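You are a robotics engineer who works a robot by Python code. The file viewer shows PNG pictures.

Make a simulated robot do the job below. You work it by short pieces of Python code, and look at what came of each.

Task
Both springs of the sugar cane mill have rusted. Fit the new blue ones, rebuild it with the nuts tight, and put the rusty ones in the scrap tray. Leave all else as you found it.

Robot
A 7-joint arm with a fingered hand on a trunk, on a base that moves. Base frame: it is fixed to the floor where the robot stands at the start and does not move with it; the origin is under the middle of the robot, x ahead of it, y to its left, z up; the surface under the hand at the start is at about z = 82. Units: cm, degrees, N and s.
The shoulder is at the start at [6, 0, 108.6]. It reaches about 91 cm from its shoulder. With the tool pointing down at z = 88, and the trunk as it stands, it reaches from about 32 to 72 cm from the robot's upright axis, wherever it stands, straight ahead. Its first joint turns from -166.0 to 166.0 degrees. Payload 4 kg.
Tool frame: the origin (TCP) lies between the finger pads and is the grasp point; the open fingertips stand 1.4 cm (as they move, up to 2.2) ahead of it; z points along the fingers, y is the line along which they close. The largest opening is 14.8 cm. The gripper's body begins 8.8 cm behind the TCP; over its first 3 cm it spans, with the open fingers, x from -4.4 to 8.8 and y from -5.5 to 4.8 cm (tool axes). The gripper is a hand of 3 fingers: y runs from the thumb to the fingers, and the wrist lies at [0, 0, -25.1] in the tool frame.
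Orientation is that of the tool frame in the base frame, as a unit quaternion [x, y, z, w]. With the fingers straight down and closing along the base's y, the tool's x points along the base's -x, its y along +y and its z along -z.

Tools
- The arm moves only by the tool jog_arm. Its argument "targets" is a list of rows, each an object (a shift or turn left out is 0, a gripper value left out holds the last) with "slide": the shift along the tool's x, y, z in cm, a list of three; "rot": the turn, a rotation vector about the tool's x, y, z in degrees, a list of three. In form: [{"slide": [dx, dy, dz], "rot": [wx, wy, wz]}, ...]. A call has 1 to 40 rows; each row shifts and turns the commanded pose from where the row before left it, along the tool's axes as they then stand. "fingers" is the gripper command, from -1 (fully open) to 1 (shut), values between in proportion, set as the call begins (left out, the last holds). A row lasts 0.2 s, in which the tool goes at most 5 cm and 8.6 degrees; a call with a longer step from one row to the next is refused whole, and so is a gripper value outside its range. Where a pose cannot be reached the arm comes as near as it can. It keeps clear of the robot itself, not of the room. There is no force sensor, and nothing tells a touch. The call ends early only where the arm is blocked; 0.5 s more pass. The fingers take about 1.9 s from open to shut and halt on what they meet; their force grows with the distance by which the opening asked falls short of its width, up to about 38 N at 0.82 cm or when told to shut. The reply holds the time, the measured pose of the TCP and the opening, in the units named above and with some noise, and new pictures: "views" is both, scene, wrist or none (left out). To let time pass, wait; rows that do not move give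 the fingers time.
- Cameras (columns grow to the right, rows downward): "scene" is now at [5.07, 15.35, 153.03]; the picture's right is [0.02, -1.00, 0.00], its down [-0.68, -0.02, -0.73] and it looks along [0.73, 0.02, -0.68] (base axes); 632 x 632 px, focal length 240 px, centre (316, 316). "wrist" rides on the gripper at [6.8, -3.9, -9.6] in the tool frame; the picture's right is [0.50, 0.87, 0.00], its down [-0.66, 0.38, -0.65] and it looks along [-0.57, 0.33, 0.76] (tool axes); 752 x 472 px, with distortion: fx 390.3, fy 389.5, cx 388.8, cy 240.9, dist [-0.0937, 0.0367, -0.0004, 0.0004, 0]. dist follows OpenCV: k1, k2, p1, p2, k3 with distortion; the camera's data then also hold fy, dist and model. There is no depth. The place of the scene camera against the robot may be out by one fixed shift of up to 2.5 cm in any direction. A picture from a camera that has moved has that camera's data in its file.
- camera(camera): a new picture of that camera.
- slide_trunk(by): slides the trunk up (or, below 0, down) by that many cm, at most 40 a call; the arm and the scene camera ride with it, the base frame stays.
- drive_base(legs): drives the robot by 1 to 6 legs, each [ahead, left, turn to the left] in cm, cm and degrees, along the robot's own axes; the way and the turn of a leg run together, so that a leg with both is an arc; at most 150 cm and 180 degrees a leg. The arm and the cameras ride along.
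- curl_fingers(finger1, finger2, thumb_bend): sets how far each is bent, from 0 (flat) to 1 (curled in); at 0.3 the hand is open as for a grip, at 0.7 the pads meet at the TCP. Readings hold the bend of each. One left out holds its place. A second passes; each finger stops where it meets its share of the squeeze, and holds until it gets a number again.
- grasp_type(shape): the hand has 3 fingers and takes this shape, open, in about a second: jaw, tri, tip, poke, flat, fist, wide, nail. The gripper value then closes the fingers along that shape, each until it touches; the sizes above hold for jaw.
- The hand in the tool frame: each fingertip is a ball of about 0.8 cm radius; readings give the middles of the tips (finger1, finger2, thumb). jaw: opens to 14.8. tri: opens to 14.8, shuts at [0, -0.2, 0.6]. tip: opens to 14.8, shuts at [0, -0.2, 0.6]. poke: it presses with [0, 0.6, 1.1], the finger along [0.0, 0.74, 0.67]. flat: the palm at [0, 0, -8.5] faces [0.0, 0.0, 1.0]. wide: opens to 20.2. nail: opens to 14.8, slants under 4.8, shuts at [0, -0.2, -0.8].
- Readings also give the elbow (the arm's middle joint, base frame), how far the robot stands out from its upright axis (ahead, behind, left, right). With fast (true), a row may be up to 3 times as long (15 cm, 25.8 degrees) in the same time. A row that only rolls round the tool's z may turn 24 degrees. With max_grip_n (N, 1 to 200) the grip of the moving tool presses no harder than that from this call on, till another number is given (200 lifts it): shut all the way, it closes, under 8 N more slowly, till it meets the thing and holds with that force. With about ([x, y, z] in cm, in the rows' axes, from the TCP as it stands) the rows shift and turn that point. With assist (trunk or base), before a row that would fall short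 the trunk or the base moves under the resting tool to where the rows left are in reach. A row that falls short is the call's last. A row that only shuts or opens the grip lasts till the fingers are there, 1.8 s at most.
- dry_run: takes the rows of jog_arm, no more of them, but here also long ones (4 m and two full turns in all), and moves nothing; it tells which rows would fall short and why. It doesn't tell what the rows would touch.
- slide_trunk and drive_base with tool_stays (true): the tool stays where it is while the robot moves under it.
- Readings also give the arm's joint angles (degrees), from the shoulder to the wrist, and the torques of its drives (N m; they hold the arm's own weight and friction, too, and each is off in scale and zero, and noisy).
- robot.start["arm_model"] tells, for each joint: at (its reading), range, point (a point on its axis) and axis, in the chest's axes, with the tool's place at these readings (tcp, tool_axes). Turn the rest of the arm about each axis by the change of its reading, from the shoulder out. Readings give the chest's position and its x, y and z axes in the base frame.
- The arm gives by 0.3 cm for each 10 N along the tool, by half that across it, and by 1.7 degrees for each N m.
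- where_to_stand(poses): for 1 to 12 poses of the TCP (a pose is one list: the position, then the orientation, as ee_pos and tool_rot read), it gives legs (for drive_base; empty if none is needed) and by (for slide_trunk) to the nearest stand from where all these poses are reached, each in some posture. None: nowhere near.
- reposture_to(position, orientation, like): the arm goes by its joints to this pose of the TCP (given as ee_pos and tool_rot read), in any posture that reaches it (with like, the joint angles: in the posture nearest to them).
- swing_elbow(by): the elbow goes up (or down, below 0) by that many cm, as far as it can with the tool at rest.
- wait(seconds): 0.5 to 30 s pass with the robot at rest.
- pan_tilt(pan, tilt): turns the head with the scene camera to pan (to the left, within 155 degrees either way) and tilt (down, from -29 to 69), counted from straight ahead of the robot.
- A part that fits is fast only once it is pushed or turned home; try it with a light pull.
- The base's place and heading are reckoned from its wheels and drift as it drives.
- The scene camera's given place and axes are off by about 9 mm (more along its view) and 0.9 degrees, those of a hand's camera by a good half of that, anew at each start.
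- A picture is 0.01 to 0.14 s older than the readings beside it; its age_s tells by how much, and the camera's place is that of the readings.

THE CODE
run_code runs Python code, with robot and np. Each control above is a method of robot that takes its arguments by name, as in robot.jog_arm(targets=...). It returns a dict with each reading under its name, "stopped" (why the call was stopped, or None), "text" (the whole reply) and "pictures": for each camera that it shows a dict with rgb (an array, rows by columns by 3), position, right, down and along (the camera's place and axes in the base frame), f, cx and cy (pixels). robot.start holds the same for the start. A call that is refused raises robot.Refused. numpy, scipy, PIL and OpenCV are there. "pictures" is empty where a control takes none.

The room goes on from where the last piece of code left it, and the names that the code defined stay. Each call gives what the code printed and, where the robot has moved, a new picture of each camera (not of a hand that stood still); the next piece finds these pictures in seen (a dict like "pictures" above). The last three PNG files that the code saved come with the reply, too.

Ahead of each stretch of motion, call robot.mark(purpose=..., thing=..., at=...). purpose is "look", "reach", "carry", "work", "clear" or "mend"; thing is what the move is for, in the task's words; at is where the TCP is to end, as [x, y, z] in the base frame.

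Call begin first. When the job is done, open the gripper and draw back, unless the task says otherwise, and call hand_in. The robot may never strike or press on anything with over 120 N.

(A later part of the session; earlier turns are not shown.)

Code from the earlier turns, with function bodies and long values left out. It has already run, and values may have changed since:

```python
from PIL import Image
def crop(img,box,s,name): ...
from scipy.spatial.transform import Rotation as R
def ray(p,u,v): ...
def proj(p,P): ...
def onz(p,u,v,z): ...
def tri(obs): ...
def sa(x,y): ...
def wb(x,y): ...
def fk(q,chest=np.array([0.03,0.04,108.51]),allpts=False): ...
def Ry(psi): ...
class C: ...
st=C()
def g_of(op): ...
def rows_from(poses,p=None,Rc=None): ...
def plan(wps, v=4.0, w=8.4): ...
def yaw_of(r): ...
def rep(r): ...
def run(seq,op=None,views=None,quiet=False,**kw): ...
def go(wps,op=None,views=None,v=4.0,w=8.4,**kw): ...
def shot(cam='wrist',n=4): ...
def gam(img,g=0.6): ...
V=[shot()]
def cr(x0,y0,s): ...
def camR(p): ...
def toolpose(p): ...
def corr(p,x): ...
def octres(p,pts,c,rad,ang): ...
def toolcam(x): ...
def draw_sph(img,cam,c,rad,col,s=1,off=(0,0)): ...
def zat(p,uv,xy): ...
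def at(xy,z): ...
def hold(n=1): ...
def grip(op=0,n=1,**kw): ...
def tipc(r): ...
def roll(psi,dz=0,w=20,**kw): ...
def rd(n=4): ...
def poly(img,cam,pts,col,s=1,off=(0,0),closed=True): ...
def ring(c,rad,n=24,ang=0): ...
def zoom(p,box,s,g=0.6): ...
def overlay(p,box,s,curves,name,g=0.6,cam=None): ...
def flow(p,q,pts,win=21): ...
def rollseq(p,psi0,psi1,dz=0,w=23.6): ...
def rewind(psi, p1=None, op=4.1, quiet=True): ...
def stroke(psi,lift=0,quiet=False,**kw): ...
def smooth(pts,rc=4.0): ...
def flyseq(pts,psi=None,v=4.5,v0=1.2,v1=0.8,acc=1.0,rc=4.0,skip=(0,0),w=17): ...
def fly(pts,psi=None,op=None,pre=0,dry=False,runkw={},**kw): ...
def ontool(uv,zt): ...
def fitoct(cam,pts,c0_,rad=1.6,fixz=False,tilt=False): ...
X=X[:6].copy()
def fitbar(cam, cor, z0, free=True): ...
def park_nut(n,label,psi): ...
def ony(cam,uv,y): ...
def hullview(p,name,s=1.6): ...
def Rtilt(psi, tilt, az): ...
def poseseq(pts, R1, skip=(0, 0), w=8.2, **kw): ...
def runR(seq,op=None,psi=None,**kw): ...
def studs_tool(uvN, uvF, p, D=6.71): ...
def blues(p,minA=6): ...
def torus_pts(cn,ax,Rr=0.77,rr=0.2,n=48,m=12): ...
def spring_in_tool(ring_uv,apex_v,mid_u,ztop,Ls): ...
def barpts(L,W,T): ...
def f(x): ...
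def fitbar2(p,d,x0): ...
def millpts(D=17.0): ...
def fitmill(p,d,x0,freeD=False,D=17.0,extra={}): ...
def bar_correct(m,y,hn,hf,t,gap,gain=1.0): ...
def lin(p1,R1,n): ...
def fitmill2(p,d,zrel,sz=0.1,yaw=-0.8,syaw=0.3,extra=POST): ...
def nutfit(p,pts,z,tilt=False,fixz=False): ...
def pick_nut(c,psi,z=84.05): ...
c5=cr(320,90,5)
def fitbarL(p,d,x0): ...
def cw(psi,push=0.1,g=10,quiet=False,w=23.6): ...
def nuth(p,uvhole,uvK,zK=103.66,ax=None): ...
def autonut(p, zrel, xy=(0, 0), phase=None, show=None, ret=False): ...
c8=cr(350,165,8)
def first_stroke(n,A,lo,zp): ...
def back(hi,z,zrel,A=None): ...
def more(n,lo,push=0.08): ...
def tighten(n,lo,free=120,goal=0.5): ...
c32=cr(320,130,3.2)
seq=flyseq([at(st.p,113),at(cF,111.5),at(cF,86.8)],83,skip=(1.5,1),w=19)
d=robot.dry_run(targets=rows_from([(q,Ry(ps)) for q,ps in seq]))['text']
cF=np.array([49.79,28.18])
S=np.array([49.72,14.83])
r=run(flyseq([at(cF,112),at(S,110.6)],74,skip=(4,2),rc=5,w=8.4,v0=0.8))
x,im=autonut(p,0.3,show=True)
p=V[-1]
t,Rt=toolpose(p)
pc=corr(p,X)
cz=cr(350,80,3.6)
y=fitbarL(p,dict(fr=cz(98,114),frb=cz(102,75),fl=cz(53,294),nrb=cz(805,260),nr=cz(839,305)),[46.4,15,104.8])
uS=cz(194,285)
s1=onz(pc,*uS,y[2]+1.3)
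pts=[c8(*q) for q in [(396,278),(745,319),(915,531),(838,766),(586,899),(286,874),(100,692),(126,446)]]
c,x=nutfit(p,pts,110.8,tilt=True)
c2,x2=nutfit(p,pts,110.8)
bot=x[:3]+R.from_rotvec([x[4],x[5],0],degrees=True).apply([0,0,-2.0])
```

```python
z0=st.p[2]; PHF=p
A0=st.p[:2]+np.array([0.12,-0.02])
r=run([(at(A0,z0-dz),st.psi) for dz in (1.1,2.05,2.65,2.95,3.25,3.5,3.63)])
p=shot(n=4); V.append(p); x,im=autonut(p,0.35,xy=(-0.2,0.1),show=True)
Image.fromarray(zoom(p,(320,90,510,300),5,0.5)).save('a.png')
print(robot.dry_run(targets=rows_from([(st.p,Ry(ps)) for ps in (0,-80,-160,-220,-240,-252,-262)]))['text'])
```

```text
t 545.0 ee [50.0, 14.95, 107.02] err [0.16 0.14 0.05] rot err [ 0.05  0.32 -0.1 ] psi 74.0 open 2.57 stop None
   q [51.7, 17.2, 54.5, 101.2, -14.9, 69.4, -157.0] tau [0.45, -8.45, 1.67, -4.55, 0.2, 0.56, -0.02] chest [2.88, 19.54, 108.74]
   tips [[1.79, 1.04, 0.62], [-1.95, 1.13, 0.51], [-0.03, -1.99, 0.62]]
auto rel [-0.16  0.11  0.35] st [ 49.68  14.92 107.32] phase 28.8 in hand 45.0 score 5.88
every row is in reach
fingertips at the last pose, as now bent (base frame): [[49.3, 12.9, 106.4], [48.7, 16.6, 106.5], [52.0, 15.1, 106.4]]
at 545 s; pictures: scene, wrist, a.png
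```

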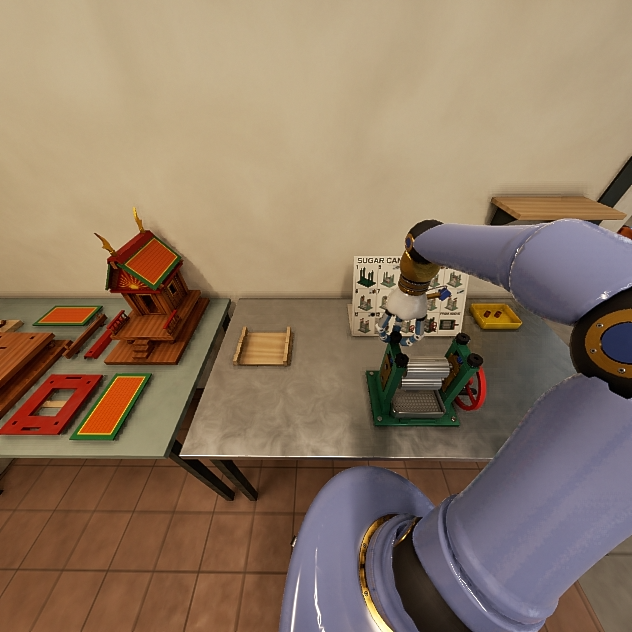

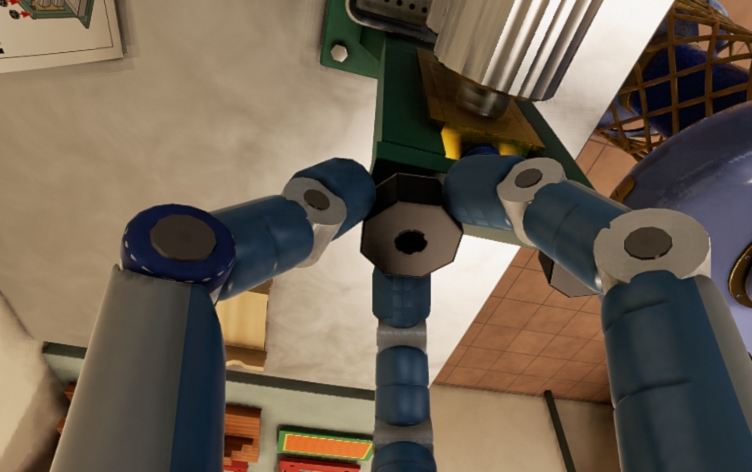

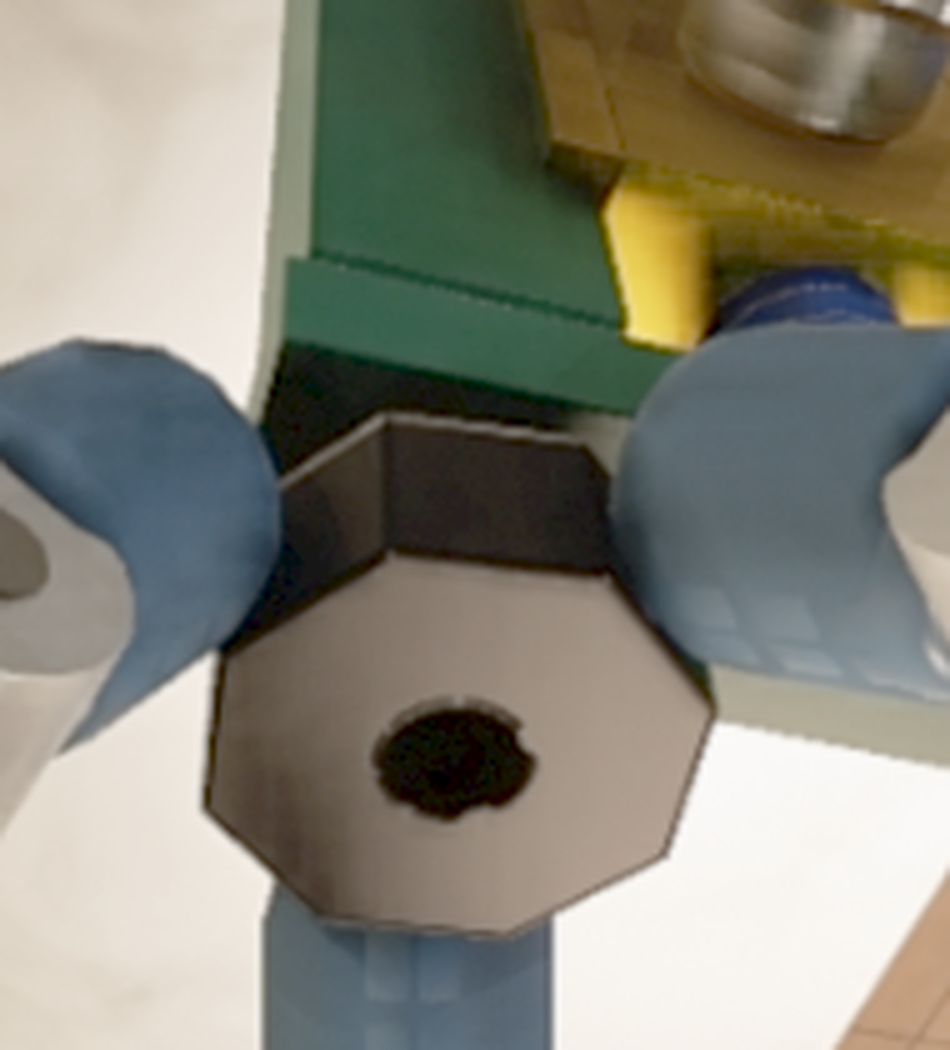

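```python
A=np.array([49.69,14.92])
robot.mark(purpose='work',thing='far left nut',at=list(at(A,106.5)))
first_stroke('FL',A,-256,106.77)
x,im1=back(74,106.7,0.55,A); rep(st.last)
more('FL',-256)
x,im2=back(74,None,0.5); rep(st.last)
Image.fromarray(np.hstack([im1,im2])).save('a.png')
```

```text
pressed [-0.43, -7.45, 1.69, -2.99, 0.51, 0.75, 0.02]
end [-0.43, -9.12, 0.1, -3.97, 0.03, 0.81, 0.03] [[1.79, 1.04, 0.62], [-1.88, 0.96, 0.56], [0.06, -1.9, 0.58]] 2.42 None
auto rel [-0.09  0.08  0.42] st [ 49.6   15.   107.12] phase 16.7 in hand 32.7 score 5.86
t 553.1 ee [49.9, 14.91, 106.74] err [ 0.21 -0.01  0.04] rot err [-0.12  0.34 -0.1 ] psi 74.0 open 4.24 stop None
   q [51.6, 17.3, 54.6, 101.6, -15.2, 69.1, -156.8] tau [0.34, -8.59, 1.84, -5.72, -0.05, -0.1, 0.03] chest [2.91, 19.52, 108.54]
   tips [[2.48, 1.44, 0.57], [-2.53, 1.5, 0.6], [-0.01, -2.93, 0.61]]
end 660.0 [0.02, -11.32, 0.28, -7.11, -0.09, -0.07, 0.02] [[1.83, 1.01, 0.62], [-1.78, 0.95, 0.57], [-0.06, -1.99, 0.5]] 2.79 None
auto rel [-0.07 -0.04  0.57] st [ 49.62  14.88 107.19] phase 2.6 in hand 18.7 score 6.08
t 561.8 ee [49.9, 14.92, 106.52] err [ 0.21  0.   -0.1 ] rot err [-0.14  0.18 -0.1 ] psi 74.0 open 4.13 stop None
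   q [51.3, 17.3, 54.2, 101.8, -15.1, 68.8, -156.7] tau [0.57, -8.13, 1.98, -6.12, 0.06, 0.04, 0.03] chest [2.91, 19.52, 108.54]
   tips [[2.46, 1.36, 0.61], [-2.45, 1.49, 0.63], [0.03, -2.91, 0.6]]
at 562 s; pictures: scene, wrist, a.png
```

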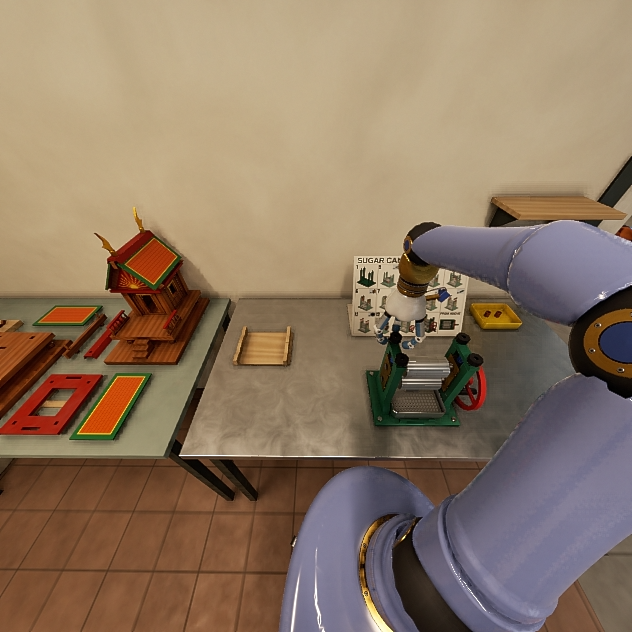

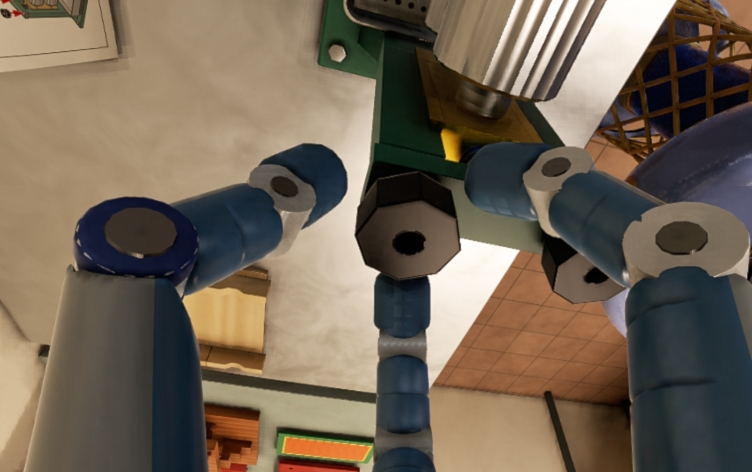

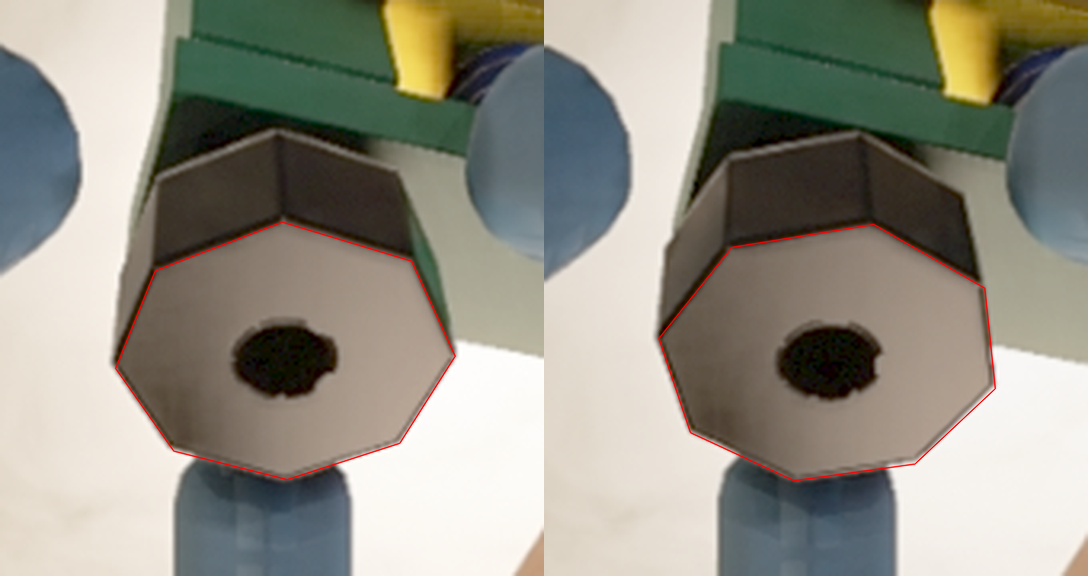

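```python
axF=nuth(PHF,uS,cz(102,75),zK=103.45); print(axF)
h=[nuth(V[-3],c5(455,759),c5(288,257),zK=103.45,ax=axF)[0],nuth(V[-2],c32(285,358),c32(176,36),zK=103.48,ax=axF)[0],nuth(V[-1],c32(286,360),c32(176,42),zK=103.48,ax=axF)[0]]; print(h)
assert h[2]<h[0]-0.15
more('FL',-256,0.06); x,im1=back(74,None,0.45)
more('FL',-256,0.06); x,im2=back(74,None,0.4)
x,im3=tighten('FL',-256,free=180,goal=0.62)
Image.fromarray(np.hstack([im2,im3])).save('a.png')
```

```text
[-1.37  1.16  2.46]
[np.float64(1.3270468533838562), np.float64(1.2185036716370314), np.float64(1.1268455770312835)]
end 990.0 [-0.2, -10.64, -0.24, -7.62, -0.07, -0.25, -0.03] [[1.73, 1.11, 0.57], [-1.8, 0.99, 0.5], [0.0, -2.07, 0.63]] 2.67 None
auto rel [-0.06 -0.02  0.48] st [ 49.63  14.9  107.04] phase 34.1 in hand 5.2 score 6.31
end 1320.0 [0.02, -11.1, 0.51, -7.03, 0.13, 0.01, 0.01] [[1.76, 1.0, 0.6], [-1.77, 1.02, 0.63], [-0.08, -2.03, 0.54]] 2.67 None
auto rel [-0.01 -0.    0.45] st [ 49.68  14.92 106.95] phase 19.6 in hand 35.6 score 5.95
auto rel [-0.03  0.07  0.48] st [ 49.66  14.99 106.98] phase 25.4 in hand 41.8 score 4.9
psi -106.0 turn 1500.0 tau [-1.43, -11.12, 1.77, -7.45, 0.96, -0.37, 0.2] [[1.83, 0.91, 0.61], [-1.71, 1.01, 0.48], [-0.02, -2.07, 0.49]] 2.85
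auto rel [-0.15 -0.12  0.39] st [ 49.54  14.8  106.89] phase 7.0 in hand 12.8 score 4.91
psi -141.0 turn 1535.0 tau [1.09, -12.6, -0.61, -7.96, -0.31, 0.62, 0.24] [[1.85, 0.48, 0.44], [-1.62, 1.32, 0.5], [0.02, -1.99, 0.43]] 2.81
auto rel [-0.17 -0.01  0.45] st [ 49.52  14.91 106.95] phase 20.0 in hand 15.5 score 5.26
psi -176.0 turn 1570.0 tau [0.6, -12.09, -0.41, -6.11, 0.09, 1.05, 0.5] [[1.73, 0.65, 0.51], [-1.62, 1.32, 0.5], [0.02, -1.99, 0.43]] 2.78
auto rel [-0.2   0.06  0.39] st [ 49.49  14.98 106.89] phase 39.7 in hand 21.4 score 5.33
psi -207.66666666666666 turn 1601.6666666666667 tau [0.15, -11.94, -0.22, -6.39, 0.39, 1.12, 0.66] [[1.79, 0.56, 0.49], [-1.62, 1.32, 0.5], [0.02, -2.05, 0.51]] 2.69
at 586 s; pictures: scene, wrist, a.png
```

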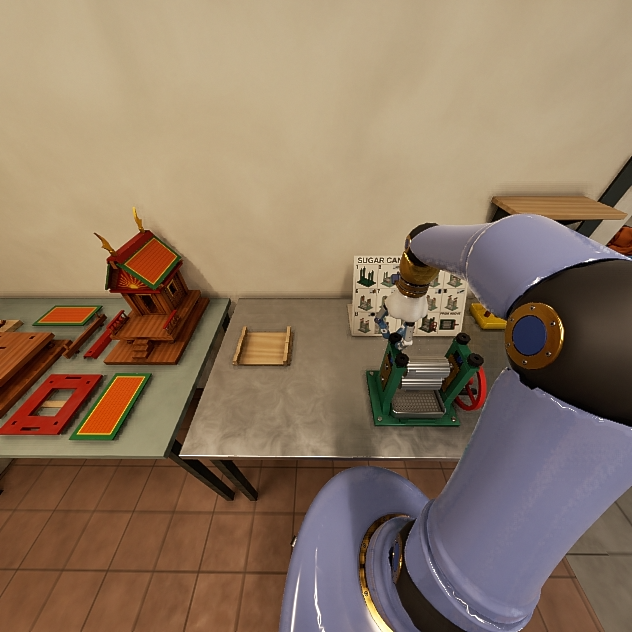

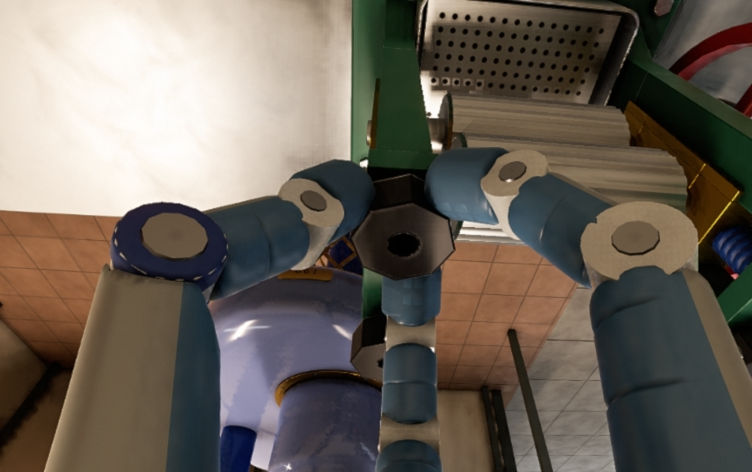

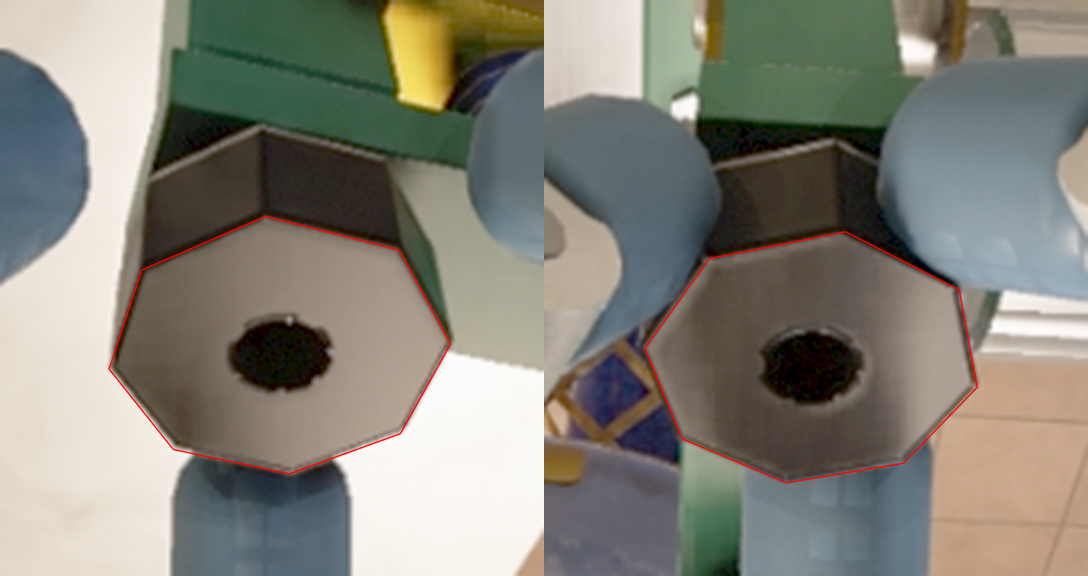

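```python
robot.mark(purpose='clear',thing='far left nut',at=[44,32,119])
r=run(hold(1),op=5.2,max_grip_n=12)
p=shot(n=3); V.append(p); x,im=autonut(p,0.35,show=True)
seq=flyseq([at(st.p,114),np.array([44,32,119.])],-135,skip=(3,0),w=8.4)
d=robot.dry_run(targets=rows_from([(q,Ry(ps)) for q,ps in seq]))['text']; print(d); assert d.startswith('every row')
r=run(seq[:3],quiet=True) if False else None
r=run(seq,op=9.0)
p=shot(n=4); V.append(p); s=shot('scene',4); SF=s
Image.fromarray(zoom(s,(340,240,540,440),5,0.7)).save('a.png')
Image.fromarray(zoom(p,(200,60,600,400),2.7,0.6)).save('b.png')
```

```text
t 588.2 ee [49.8, 14.91, 106.58] err [ 0.11 -0.01  0.08] rot err [ 0.14  0.08 -0.24] psi -207.7 open 5.17 stop None
   q [18.2, 11.4, 13.3, 102.1, -2.7, 67.0, 113.7] tau [-0.05, -9.31, 0.21, -5.97, 0.03, 0.1, 0.04] chest [2.95, 19.65, 108.81]
   tips [[2.89, 1.66, 0.63], [-2.94, 1.72, 0.66], [0.01, -3.39, 0.64]]
auto rel [-0.01  0.04  0.28] st [ 49.68  14.96 106.78] phase 41.2 in hand 24.0 score 5.16
every row is in reach
fingertips at the last pose, as now bent (base frame): [[47.6, 32.9, 118.4], [43.4, 28.8, 118.4], [41.9, 34.5, 118.5]]
t 590.9 ee [44.26, 32.04, 119.1] err [0.26 0.04 0.1 ] rot err [ 0.17  0.19 -0.33] psi -135.0 open 9.06 stop None
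   q [6.2, 2.7, 26.7, 90.5, -1.0, 87.3, 65.8] tau [0.55, -7.29, -0.27, -6.12, 0.11, -0.06, 0.07] chest [2.94, 19.65, 108.81]
   tips [[4.6, 2.64, 0.63], [-4.62, 2.64, 0.66], [0.04, -5.28, 0.65]]
at 591 s; pictures: scene, wrist, a.png, b.png
```

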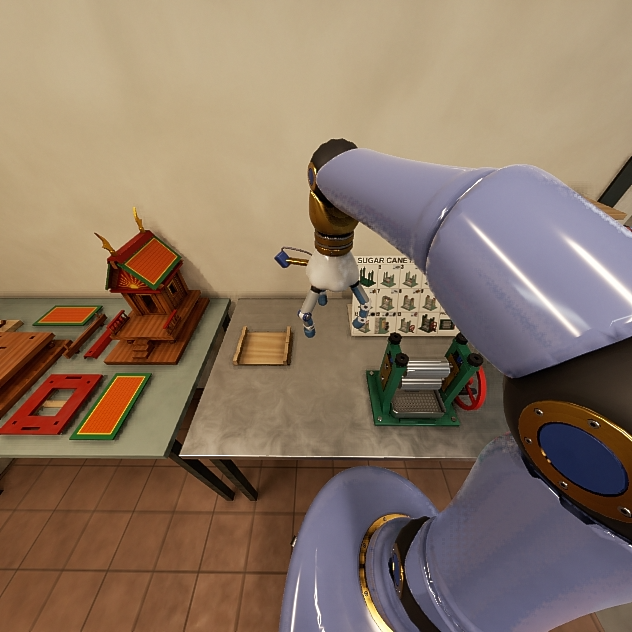

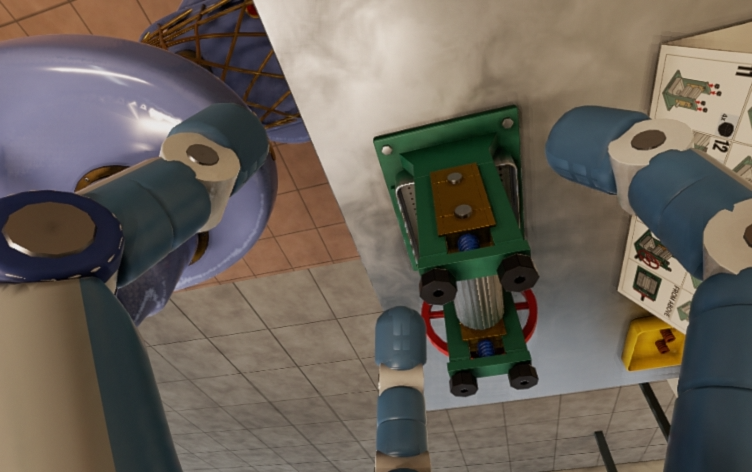

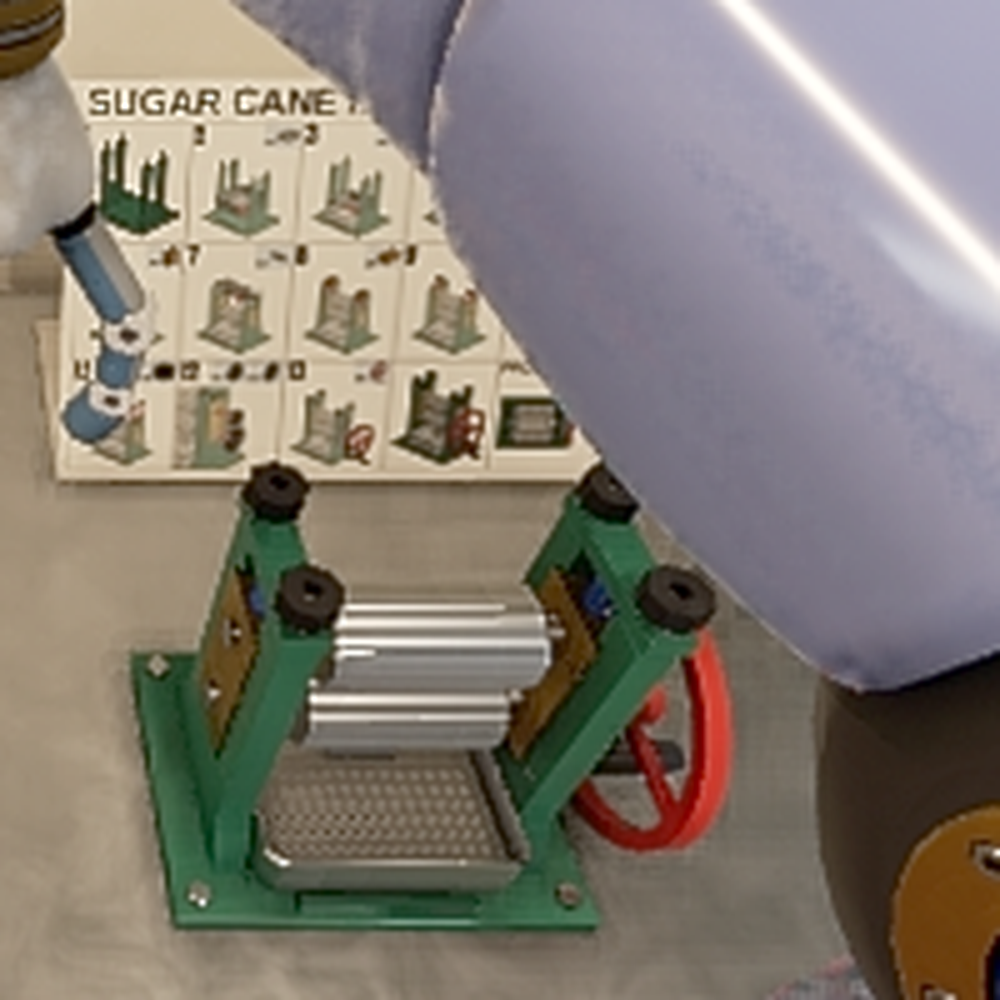

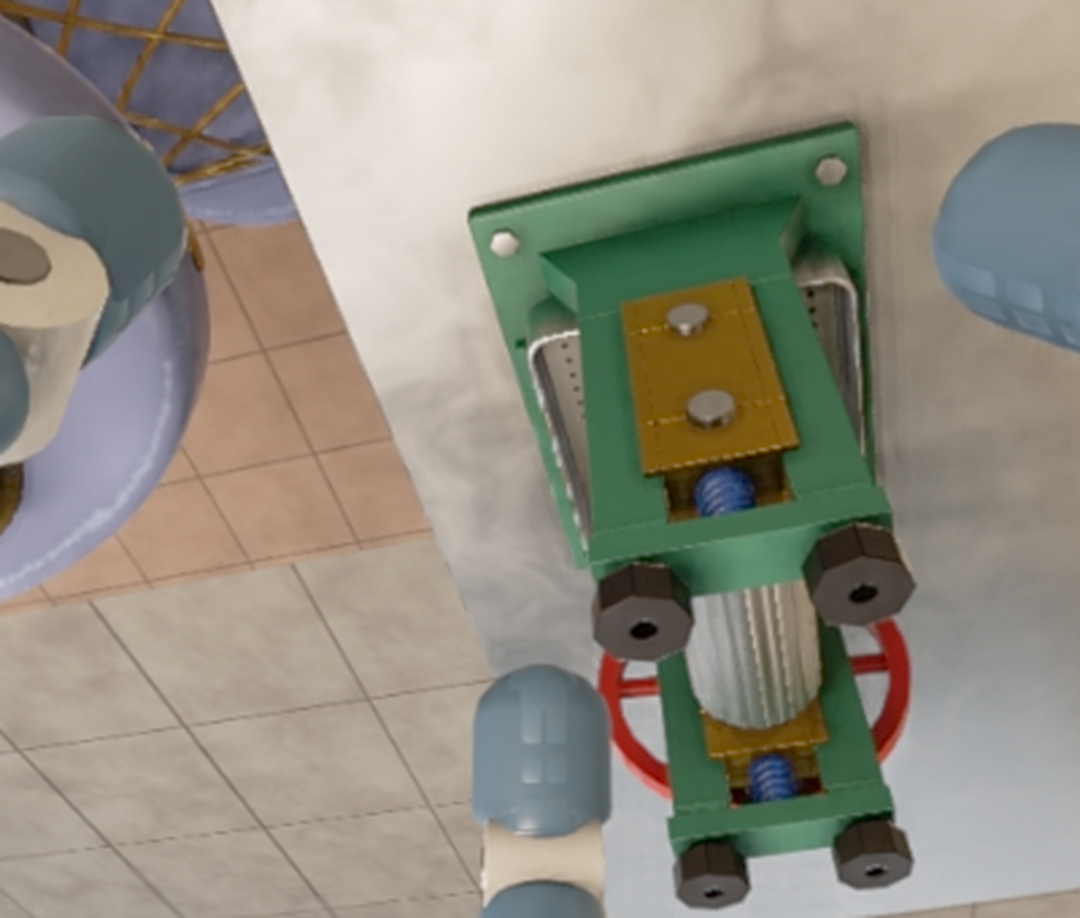

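```python
s0=robot.start['pictures']['scene']
Image.fromarray(zoom(s0,(100,230,560,470),2.3,0.7)).save('a.png')
Image.fromarray(np.hstack([zoom(V[-1],(600,290,720,390),5,0.7),zoom(V[-1],(430,320,540,420),5,0.55)])[:, :1100]).save('b.png')
Image.fromarray(zoom(SF,(100,230,560,470),2.3,0.7)).save('c.png')
pc=corr(V[-1],X); cq=cr(200,60,2.7)
for n,uv in dict(NL=(644,629),FL=(863,592),NR=(712,893),FR=(876,870)).items():
    print(n,onz(pc,*cq(*uv),106.85))
```

```text
NL [ 43.23  15.01 106.85]
FL [ 49.85  14.92 106.85]
NR [ 42.98  -1.97 106.85]
FR [ 49.66  -1.95 106.85]
at 591 s; pictures: a.png, b.png, c.png
```

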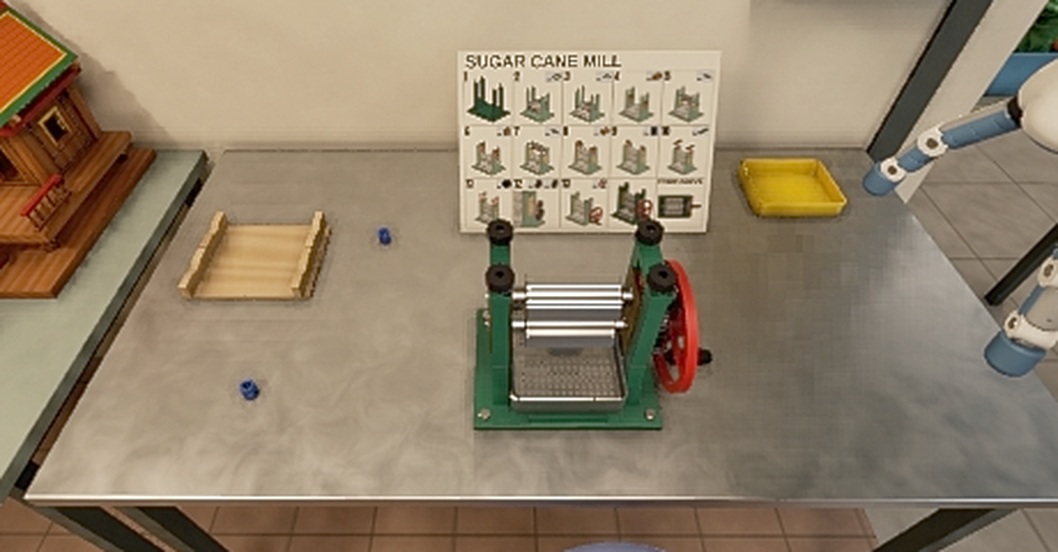

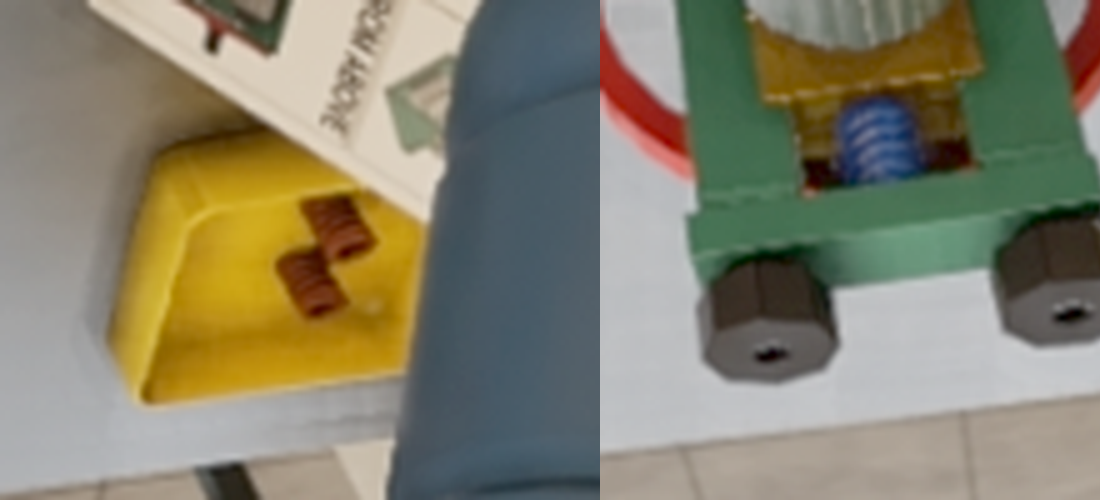

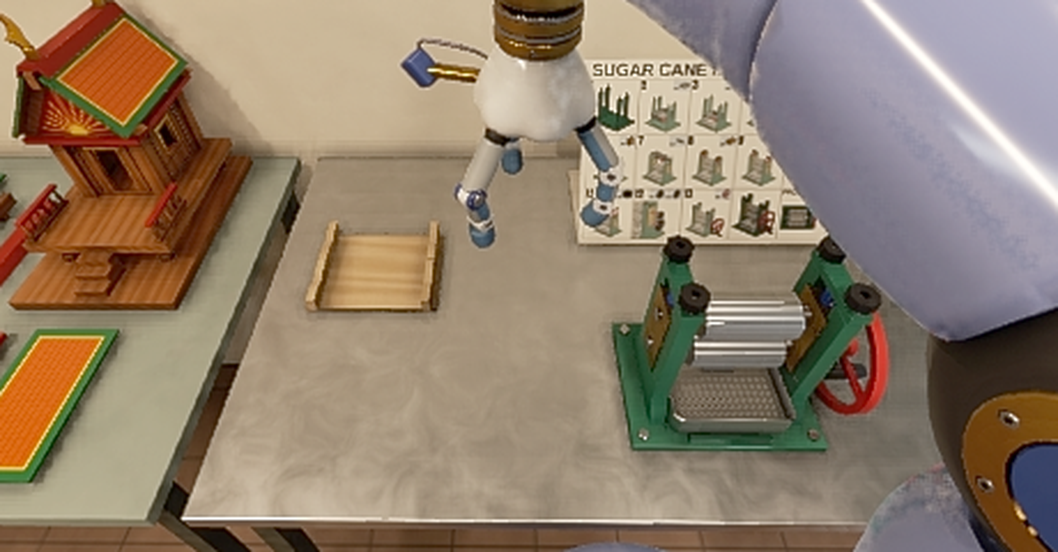

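Request:
hand_in()

```text
Handed in.
```

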